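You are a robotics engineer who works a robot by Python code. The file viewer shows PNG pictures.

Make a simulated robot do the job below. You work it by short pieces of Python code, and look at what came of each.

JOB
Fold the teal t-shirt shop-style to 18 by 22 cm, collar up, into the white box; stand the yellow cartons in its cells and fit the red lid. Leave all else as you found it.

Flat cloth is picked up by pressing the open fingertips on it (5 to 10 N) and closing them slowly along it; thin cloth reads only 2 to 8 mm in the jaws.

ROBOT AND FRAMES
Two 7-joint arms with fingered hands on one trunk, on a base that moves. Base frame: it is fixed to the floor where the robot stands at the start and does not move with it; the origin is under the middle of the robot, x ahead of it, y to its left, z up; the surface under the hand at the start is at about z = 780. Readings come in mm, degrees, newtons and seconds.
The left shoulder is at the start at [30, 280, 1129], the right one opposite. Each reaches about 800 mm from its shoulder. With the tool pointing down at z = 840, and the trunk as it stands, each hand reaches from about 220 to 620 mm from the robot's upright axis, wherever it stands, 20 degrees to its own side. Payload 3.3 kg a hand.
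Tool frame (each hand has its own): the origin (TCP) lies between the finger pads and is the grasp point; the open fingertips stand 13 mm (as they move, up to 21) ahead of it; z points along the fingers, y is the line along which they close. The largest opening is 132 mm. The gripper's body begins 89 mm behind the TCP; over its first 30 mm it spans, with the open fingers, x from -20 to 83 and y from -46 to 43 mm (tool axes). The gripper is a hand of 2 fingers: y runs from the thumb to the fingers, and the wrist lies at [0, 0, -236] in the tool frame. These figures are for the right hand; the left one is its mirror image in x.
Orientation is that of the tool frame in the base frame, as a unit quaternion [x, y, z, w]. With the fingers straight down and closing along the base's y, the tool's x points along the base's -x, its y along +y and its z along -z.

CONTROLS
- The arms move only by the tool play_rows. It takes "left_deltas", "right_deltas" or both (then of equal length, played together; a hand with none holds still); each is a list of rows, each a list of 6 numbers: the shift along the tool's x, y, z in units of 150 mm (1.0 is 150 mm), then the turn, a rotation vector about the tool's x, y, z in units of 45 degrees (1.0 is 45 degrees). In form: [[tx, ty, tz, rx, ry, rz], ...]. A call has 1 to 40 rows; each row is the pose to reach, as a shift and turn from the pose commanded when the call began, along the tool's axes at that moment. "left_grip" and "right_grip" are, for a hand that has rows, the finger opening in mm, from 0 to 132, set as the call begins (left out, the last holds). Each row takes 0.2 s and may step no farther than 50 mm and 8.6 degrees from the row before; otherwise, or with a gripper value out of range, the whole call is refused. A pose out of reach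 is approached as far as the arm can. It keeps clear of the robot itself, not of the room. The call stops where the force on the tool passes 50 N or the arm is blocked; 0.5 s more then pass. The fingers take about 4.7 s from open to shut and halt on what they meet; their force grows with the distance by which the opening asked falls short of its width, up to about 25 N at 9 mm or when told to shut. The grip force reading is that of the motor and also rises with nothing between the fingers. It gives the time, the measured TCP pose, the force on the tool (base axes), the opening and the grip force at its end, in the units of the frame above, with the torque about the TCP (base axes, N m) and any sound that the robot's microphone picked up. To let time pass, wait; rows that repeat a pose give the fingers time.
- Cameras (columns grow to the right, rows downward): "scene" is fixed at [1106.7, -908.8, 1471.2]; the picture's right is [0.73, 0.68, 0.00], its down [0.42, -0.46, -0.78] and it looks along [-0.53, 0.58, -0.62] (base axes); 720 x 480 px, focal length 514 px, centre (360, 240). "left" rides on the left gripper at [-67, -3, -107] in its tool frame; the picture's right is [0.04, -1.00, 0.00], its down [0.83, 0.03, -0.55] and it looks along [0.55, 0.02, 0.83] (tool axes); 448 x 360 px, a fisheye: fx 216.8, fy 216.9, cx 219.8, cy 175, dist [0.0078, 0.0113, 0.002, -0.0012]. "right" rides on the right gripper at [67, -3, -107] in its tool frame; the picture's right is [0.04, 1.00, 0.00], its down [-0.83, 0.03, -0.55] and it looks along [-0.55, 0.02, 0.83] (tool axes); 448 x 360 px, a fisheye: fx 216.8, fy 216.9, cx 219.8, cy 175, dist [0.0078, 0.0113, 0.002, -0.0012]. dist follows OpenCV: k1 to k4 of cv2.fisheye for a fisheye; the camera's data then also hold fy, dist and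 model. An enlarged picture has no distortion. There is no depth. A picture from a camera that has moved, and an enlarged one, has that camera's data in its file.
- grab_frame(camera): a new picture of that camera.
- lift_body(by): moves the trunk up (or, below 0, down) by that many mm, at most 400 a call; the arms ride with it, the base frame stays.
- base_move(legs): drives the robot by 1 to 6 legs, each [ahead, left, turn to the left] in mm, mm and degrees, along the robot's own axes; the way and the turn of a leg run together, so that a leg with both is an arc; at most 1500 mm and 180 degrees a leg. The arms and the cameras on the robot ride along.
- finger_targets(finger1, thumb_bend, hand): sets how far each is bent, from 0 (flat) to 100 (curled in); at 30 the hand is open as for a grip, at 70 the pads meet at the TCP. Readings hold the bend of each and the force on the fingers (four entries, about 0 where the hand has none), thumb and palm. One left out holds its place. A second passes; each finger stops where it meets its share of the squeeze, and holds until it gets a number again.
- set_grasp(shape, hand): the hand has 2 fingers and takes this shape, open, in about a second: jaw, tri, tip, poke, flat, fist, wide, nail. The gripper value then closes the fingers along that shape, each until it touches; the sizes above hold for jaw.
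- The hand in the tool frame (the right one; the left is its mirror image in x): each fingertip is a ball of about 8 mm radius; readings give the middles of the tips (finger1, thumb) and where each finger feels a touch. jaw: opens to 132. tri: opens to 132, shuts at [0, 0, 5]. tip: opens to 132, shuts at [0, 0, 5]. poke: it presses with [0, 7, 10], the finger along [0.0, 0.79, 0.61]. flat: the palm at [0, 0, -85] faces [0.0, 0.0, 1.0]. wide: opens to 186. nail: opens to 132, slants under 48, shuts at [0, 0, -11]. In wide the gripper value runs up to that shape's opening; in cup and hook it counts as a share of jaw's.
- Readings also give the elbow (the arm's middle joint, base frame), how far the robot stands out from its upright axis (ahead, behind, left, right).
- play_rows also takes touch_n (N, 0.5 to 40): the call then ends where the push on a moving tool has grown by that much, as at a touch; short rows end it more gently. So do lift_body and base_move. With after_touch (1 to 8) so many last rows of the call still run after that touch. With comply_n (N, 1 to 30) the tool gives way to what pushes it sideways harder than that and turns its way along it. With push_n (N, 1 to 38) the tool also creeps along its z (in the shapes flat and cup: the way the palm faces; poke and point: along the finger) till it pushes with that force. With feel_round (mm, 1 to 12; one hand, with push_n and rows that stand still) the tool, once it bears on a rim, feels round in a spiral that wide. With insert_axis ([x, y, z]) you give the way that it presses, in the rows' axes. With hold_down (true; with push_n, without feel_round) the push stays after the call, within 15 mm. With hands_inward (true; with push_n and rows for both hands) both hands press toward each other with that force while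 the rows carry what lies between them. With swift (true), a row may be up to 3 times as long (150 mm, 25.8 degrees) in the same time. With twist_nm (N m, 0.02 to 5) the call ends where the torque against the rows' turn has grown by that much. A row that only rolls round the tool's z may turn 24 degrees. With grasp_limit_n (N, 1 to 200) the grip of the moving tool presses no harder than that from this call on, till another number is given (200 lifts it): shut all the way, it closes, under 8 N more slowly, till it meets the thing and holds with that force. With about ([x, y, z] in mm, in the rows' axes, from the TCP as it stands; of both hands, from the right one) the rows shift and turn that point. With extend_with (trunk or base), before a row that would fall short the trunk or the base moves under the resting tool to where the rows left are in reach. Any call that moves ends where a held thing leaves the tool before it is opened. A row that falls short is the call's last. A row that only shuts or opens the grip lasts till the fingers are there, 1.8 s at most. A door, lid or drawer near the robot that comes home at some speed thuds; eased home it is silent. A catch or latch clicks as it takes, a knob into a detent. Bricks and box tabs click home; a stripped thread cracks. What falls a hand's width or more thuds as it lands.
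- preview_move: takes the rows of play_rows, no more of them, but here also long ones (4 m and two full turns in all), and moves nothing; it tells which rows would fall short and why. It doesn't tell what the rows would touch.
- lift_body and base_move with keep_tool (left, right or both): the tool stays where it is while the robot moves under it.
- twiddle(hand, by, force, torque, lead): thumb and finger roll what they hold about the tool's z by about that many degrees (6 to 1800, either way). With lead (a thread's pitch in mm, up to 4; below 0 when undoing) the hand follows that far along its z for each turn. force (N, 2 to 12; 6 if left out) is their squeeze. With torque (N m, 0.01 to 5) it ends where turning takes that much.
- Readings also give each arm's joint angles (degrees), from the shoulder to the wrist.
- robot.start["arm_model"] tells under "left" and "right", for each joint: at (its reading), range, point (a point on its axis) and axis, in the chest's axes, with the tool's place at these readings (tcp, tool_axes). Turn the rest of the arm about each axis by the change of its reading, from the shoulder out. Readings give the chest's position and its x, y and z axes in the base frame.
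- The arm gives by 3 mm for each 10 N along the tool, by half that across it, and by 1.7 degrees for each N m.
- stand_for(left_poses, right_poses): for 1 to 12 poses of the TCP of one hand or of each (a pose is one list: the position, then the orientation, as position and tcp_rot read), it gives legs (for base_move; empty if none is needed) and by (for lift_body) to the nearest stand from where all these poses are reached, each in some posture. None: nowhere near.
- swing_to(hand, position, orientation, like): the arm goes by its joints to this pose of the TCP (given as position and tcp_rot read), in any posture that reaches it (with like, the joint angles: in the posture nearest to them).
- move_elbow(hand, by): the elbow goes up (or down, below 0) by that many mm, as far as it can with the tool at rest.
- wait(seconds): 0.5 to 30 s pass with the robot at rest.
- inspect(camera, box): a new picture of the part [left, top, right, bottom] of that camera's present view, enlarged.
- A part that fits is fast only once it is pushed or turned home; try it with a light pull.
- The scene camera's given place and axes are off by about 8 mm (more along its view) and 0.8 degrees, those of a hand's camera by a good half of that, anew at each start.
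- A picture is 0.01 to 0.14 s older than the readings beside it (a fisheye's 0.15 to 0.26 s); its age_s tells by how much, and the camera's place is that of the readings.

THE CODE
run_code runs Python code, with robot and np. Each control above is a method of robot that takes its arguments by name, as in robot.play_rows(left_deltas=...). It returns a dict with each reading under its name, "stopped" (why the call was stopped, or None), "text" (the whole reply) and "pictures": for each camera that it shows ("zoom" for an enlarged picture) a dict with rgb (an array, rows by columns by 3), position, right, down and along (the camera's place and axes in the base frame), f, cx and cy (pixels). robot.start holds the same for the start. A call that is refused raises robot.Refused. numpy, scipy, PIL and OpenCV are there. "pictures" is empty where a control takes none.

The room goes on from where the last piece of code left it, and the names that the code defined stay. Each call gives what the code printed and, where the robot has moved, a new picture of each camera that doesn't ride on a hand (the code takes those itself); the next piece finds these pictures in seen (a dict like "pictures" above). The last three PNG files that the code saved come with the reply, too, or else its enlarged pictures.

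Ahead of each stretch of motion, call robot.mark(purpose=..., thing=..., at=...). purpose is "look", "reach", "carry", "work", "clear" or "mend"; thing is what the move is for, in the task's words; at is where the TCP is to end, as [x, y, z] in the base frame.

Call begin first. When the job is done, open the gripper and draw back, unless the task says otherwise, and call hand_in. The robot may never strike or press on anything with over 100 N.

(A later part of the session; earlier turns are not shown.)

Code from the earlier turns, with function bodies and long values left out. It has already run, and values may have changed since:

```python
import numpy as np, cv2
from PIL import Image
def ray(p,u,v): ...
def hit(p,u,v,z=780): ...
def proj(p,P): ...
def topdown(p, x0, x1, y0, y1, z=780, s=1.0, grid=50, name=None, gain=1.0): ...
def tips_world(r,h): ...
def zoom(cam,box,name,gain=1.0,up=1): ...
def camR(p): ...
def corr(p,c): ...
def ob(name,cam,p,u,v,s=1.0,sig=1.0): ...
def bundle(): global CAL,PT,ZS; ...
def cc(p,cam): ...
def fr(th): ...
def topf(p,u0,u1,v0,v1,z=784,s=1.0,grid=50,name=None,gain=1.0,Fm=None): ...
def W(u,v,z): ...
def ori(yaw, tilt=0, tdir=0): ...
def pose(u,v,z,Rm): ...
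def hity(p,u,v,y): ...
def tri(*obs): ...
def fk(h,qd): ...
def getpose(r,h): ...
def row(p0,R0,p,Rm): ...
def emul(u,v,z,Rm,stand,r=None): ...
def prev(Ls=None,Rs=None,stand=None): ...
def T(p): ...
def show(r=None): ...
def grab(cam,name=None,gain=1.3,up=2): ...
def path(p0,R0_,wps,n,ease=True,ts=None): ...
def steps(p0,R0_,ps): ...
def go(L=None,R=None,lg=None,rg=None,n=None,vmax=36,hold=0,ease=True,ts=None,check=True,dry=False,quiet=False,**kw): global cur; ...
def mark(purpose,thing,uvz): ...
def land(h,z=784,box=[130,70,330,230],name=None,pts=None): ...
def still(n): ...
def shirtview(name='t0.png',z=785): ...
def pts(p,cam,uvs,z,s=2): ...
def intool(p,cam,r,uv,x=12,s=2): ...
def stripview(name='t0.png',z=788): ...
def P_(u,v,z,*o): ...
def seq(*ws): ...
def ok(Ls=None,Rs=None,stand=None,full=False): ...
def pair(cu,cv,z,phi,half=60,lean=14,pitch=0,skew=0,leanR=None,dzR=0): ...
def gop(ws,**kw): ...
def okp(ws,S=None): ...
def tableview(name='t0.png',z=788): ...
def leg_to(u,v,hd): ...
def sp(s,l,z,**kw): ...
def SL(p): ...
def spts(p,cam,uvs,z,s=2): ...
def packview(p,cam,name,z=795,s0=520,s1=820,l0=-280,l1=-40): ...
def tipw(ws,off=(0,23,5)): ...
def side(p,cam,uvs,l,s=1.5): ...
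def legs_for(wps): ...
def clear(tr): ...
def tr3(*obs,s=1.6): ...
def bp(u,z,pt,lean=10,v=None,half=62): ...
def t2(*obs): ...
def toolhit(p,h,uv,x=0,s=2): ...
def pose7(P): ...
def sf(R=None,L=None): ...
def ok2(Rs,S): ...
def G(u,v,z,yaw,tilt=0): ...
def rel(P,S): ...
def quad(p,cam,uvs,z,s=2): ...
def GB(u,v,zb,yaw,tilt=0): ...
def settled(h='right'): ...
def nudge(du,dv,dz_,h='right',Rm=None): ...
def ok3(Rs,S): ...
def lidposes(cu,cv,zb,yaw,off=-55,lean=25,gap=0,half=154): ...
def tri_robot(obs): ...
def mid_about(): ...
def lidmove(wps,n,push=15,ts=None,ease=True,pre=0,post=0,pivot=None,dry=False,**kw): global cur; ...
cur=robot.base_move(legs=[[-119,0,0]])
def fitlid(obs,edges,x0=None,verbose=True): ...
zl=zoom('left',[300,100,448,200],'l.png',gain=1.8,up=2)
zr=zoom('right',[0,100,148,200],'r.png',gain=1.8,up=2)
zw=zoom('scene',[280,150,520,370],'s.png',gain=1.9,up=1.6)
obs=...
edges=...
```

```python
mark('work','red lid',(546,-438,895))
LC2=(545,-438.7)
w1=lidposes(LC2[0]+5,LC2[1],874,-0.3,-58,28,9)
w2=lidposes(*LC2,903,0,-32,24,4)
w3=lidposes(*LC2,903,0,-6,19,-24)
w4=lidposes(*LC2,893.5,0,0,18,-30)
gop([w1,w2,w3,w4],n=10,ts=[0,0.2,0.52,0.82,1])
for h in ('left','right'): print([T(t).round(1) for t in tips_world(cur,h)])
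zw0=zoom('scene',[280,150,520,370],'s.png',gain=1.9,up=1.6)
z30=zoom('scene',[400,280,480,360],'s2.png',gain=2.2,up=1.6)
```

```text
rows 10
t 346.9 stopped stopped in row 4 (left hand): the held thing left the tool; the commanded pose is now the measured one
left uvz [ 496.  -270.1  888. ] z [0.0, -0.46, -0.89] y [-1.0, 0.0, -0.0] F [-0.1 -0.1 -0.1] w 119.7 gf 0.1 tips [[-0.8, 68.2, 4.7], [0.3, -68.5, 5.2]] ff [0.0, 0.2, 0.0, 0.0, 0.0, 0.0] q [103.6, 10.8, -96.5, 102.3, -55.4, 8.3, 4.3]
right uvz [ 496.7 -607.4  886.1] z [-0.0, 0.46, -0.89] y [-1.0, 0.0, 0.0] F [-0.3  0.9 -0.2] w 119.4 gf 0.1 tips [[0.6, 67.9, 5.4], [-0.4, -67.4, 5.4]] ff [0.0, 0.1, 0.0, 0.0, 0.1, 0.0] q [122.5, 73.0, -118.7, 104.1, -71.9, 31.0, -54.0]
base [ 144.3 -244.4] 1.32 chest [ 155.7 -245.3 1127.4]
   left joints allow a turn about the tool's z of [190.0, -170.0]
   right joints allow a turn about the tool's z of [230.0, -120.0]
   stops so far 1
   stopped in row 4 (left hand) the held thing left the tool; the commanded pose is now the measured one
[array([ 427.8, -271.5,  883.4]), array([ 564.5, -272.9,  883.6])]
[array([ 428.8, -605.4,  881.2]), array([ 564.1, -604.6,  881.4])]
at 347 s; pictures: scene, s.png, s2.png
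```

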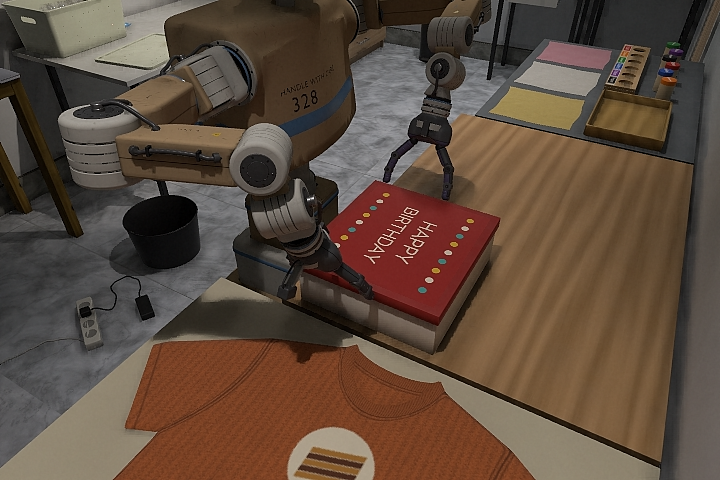

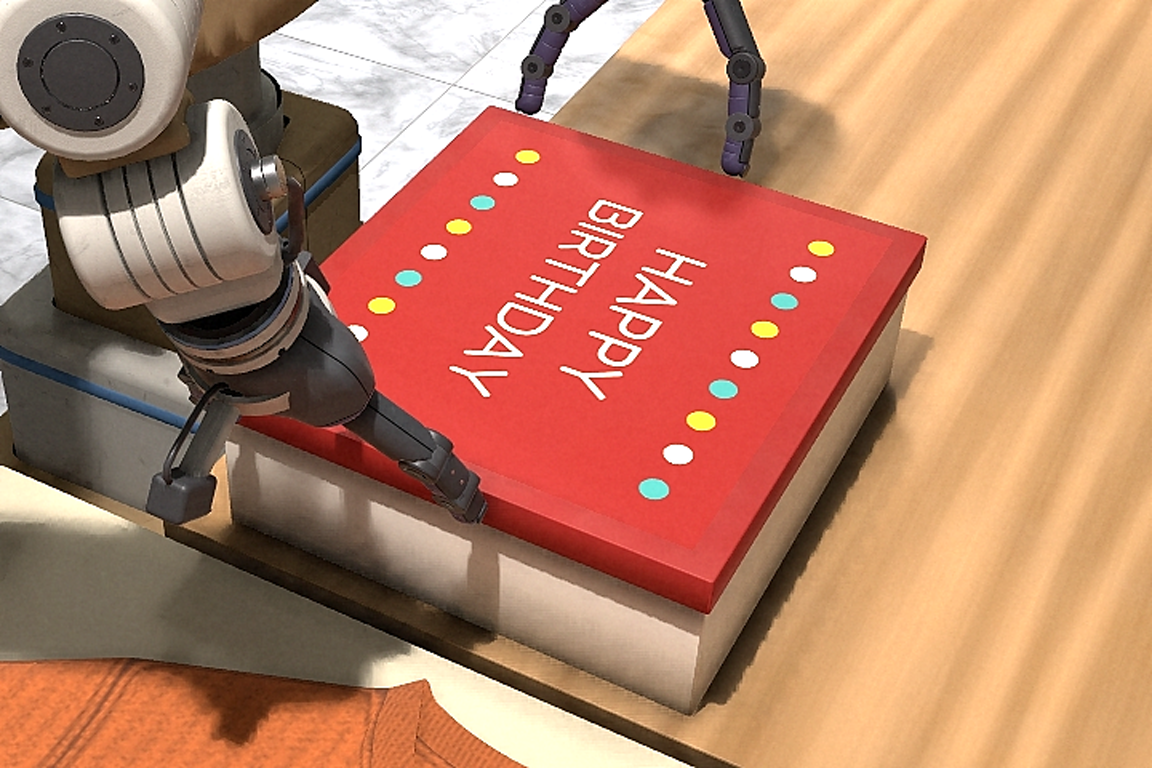

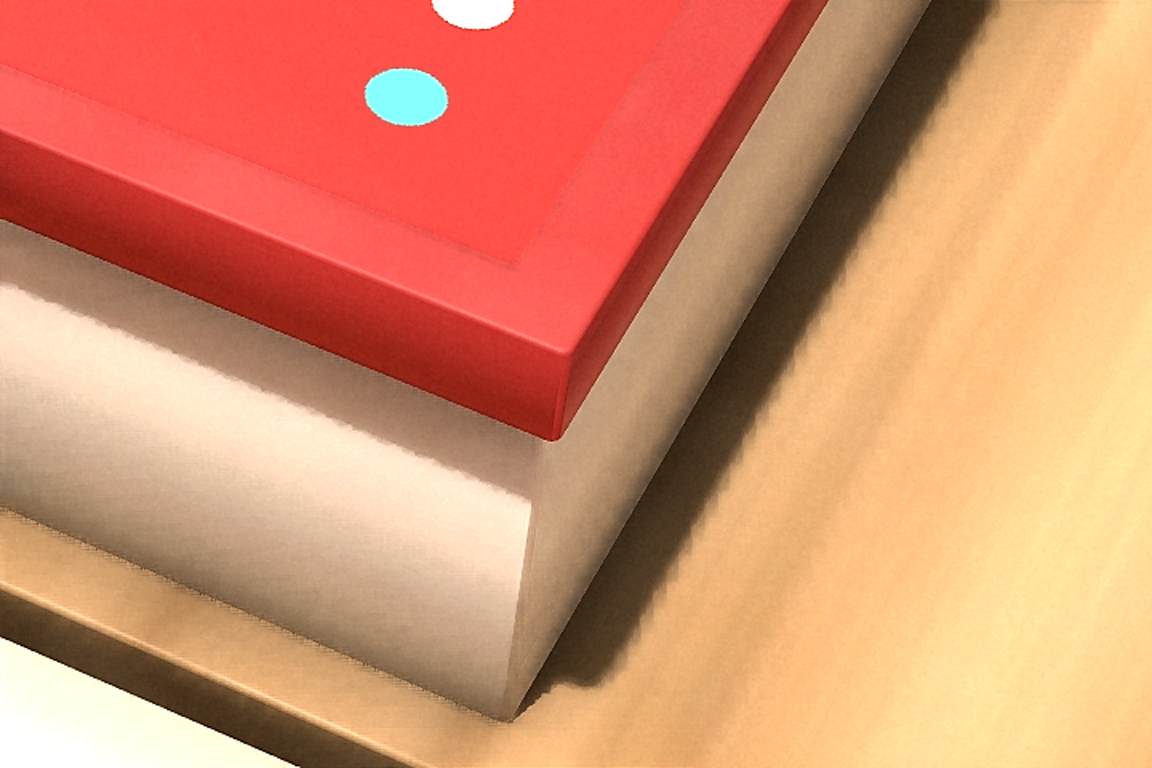

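```python
gop([w2,w3,w4],n=7,ts=[0,0.35,0.78,1],quiet=True)
for h in ('left','right'): print([T(t).round(1) for t in tips_world(cur,h)])
cur=robot.play_rows(left_deltas=still(8),right_deltas=still(8),push_n=16); show()
print([l for l in cur['text'].split('\n') if 'sound' in l or 'click' in l or 'mean force' in l])
for h in ('left','right'): print([T(t).round(1) for t in tips_world(cur,h)])
zw=zoom('scene',[280,150,520,370],'s.png',gain=1.9,up=1.6)
z3=zoom('scene',[400,280,480,360],'s2.png',gain=2.2,up=1.6)
```

```text
[array([ 479.2, -307.1,  893.5]), array([ 615.9, -308.2,  893.4])]
[array([ 479.2, -572.2,  892. ]), array([ 614.5, -571.1,  893.1])]
t 351.5 stopped None
left uvz [ 547.7 -308.6  893.3] z [0.0, -0.31, -0.95] y [-1.0, -0.0, -0.0] F [ 0.5  3.2 16.5] w 121.3 gf 0.0 tips [[0.4, 70.3, 5.0], [0.3, -68.5, 5.2]] ff [8.5, 0.0, 0.1, 0.0, 7.8, 0.0] q [109.1, -9.7, -102.9, 69.7, -61.4, 23.1, -4.7]
right uvz [ 546.6 -569.2  892.9] z [-0.0, 0.31, -0.95] y [-1.0, -0.0, -0.0] F [-1.2 -2.9 16. ] w 120.4 gf 0.0 tips [[0.0, 69.8, 4.6], [0.1, -69.1, 4.6]] ff [9.9, 0.0, 0.1, 0.0, 6.0, 0.0] q [119.0, 56.4, -115.2, 99.1, -71.5, 26.5, -44.2]
base [ 144.3 -244.4] 1.32 chest [ 153.8 -244.4 1127.7]
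   left joints allow a turn about the tool's z of [120.0, -190.0]
   right joints allow a turn about the tool's z of [220.0, -130.0]
   stops so far 1
['left_mean force: [-0.09, 2.6, 13.1]', 'right_mean force: [-0.03, -2.54, 12.67]']
[array([ 477.4, -310.7,  888.6]), array([ 616.2, -310.3,  888.5])]
[array([ 476.8, -568.1,  888.5]), array([ 615.7, -567.6,  888.5])]
at 351 s; pictures: scene, s.png, s2.png
```

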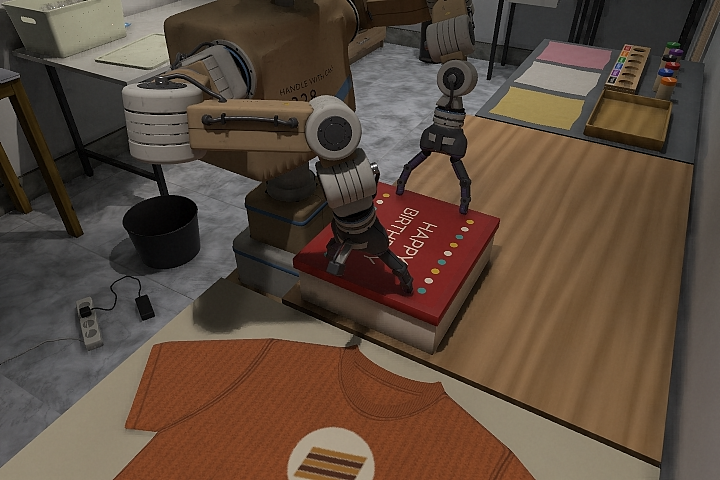

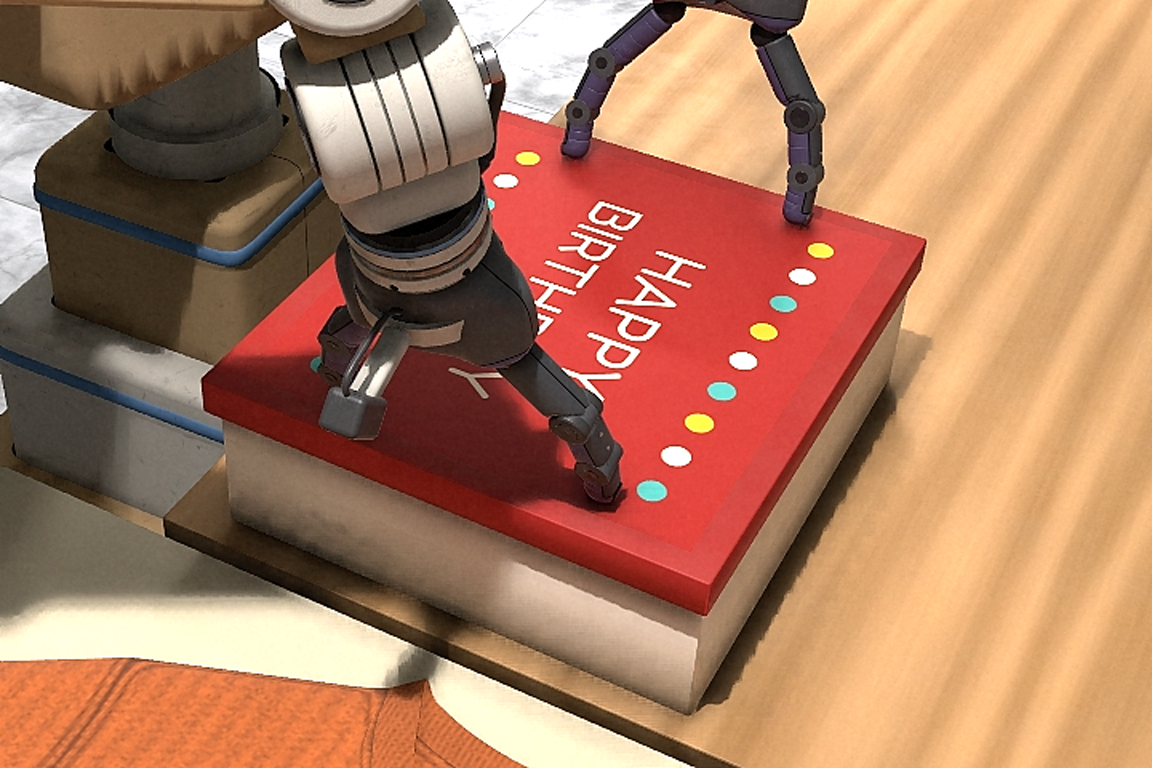

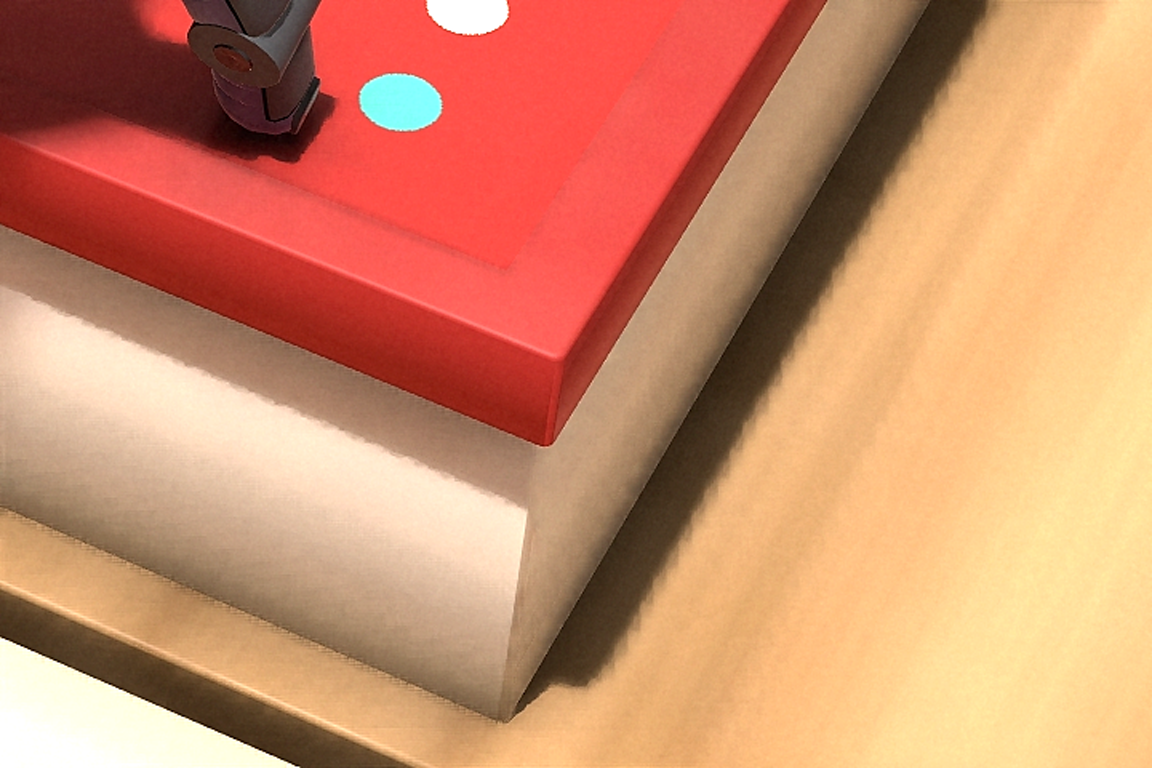

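```python
mark('clear','red lid',(500,-438,1000))
go(L=[P_(545,-298,925,90,18,-90),P_(510,-190,1005,90,15,-90)],R=[P_(545,-578,925,90,18,90),P_(520,-610,1000,90,15,90)],vmax=34)
print([l for l in cur['text'].split('\n') if 'sound' in l])
zw=zoom('scene',[280,150,520,370],'s.png',gain=1.9,up=1.6)
pl=grab('left','l.png',gain=1.6); pr=grab('right','r.png',gain=1.6)
```

```text
rows 7
t 353.4 stopped None
left uvz [ 509.9 -190.9  999.7] z [-0.0, -0.26, -0.97] y [-1.0, -0.0, 0.0] F [-0.2 -0.   0.2] w 118.8 gf 0.0 tips [[0.1, 67.0, 6.6], [-0.3, -68.0, 4.5]] ff [0.0, 0.1, 0.1, 0.0, 0.0, 0.0] q [125.1, 12.4, -96.3, 96.5, -69.9, 32.4, 1.0]
right uvz [ 519.6 -609.5  993.7] z [-0.0, 0.26, -0.97] y [-1.0, 0.01, 0.0] F [-0.3  0.4 -0.3] w 120.1 gf 0.0 tips [[0.3, 68.2, 5.9], [-0.7, -69.1, 4.5]] ff [0.0, 0.0, 0.1, 0.1, 0.1, 0.0] q [147.0, 54.1, -132.5, 99.2, -79.6, 40.7, -48.4]
base [ 144.4 -244.5] 1.32 chest [ 155.7 -244.5 1127.7]
   left joints allow a turn about the tool's z of [190.0, -170.0]
   right joints allow a turn about the tool's z of [220.0, -120.0]
   stops so far 1
[]
at 353 s; pictures: scene, s.png, l.png, r.png
```

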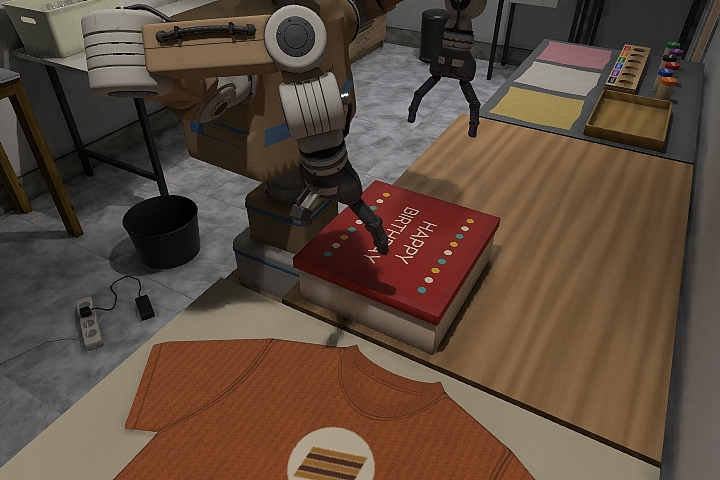

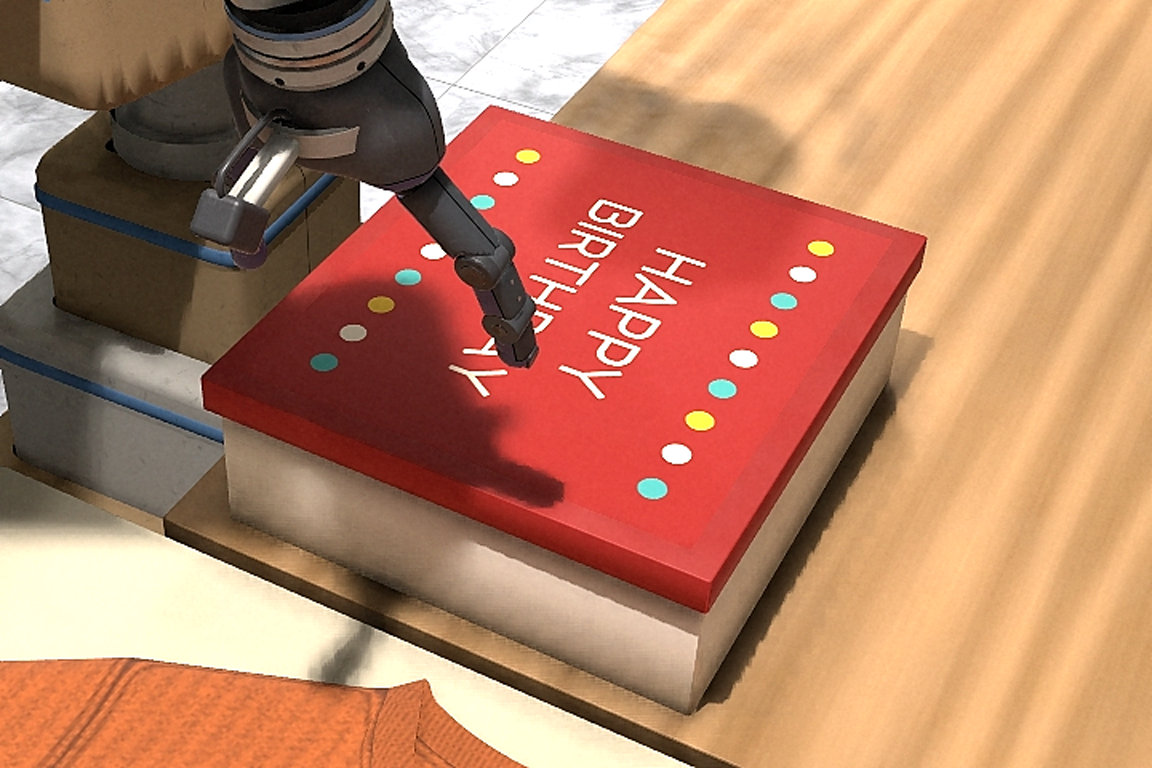

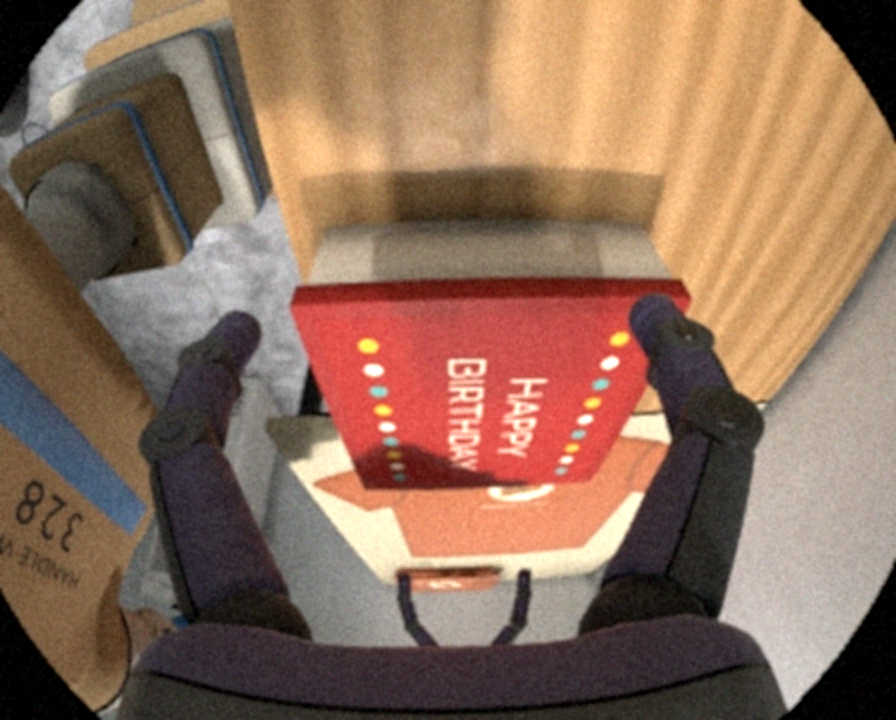

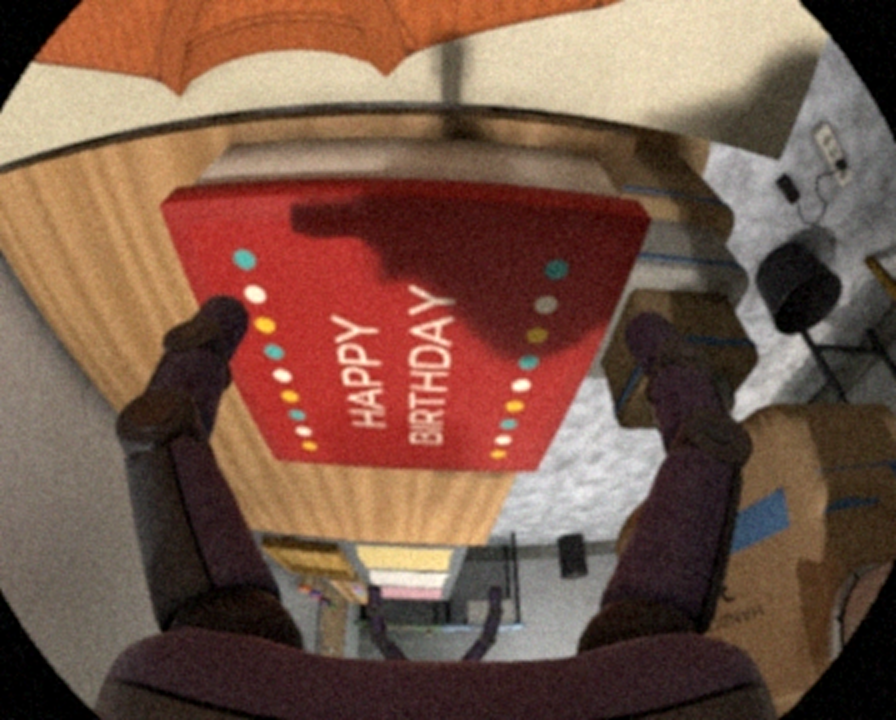

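```python
obs=[(zw,'scene',1.6,'lid','FRt',(711,582)),(zw,'scene',1.6,'lid','FRb',(705,614)),(zw,'scene',1.6,'box','FRb',(693,714)),
(zw,'scene',1.6,'lid','NLt',(490,105)),(zw,'scene',1.6,'lid','FLt',(926,238)),(zw,'scene',1.6,'lid','NRt',(201,376)),(zw,'scene',1.6,'lid','NRb',(204,408)),(zw,'scene',1.6,'box','NRb',(231,520)),(zw,'scene',1.6,'box','FLb',(888,383)),
(pl,'left',2,'lid','NLt',(291,305)),(pl,'left',2,'lid','FLt',(691,298)),(pl,'left',2,'lid','FLb',(680,280)),(pl,'left',2,'lid','NLb',(298,286)),(pl,'left',2,'box','NLb',(327,229)),(pl,'left',2,'box','FLb',(641,224)),
(pr,'right',2,'lid','FRt',(162,208)),(pr,'right',2,'lid','NRt',(650,220)),(pr,'right',2,'lid','FLt',(278,461)),(pr,'right',2,'lid','NLt',(536,471)),(pr,'right',2,'box','FRb',(233,147)),(pr,'right',2,'box','NRb',(596,159))]
xf=fitlid(obs,[])
a=robot.start['pictures']['scene']['rgb']; b=robot.grab_frame(camera='scene')['pictures']['scene']['rgb']
Image.fromarray(np.clip(np.vstack([a,b]).astype(float)*1.6,0,255).astype(np.uint8)).save('s.png')
```

```text
lid [ 544.1 -439.1  862.9   -0.    -0.1   -0.2  279.1  307.    20.7] 
box [ 545.2 -437.8   -0.2  272.6  293.7] 
offset lid-box [-1.  -1.3] yaw -0.05 sd [0.9 0.9 0.6 0.1 0.1 0.2] rms 1.06
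NLb [ 405.2 -285.   862.6] [ 409.4 -290.5  877.3]
FLb [ 684.4 -286.2  863.1] [ 682.  -291.5  877.3]
FRb [ 683.  -593.3  863.1] [ 680.9 -585.1  877.3]
NRb [ 403.9 -592.   862.7] [ 408.3 -584.2  877.3]
at 353 s; pictures: s.png
```

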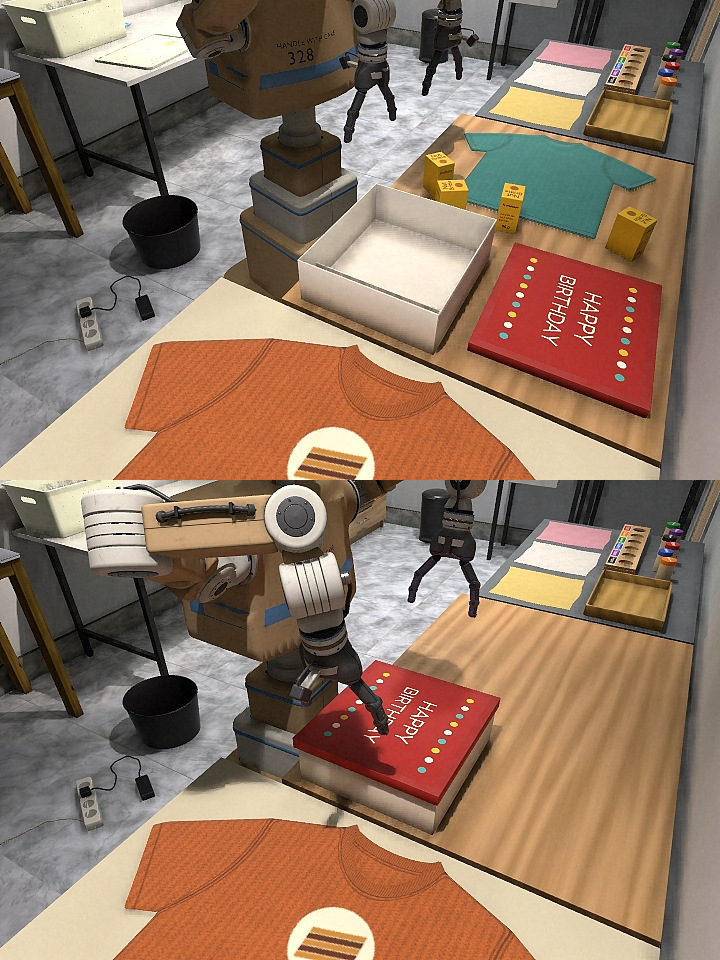

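Request:
hand_in()

```text
Handed in.
```

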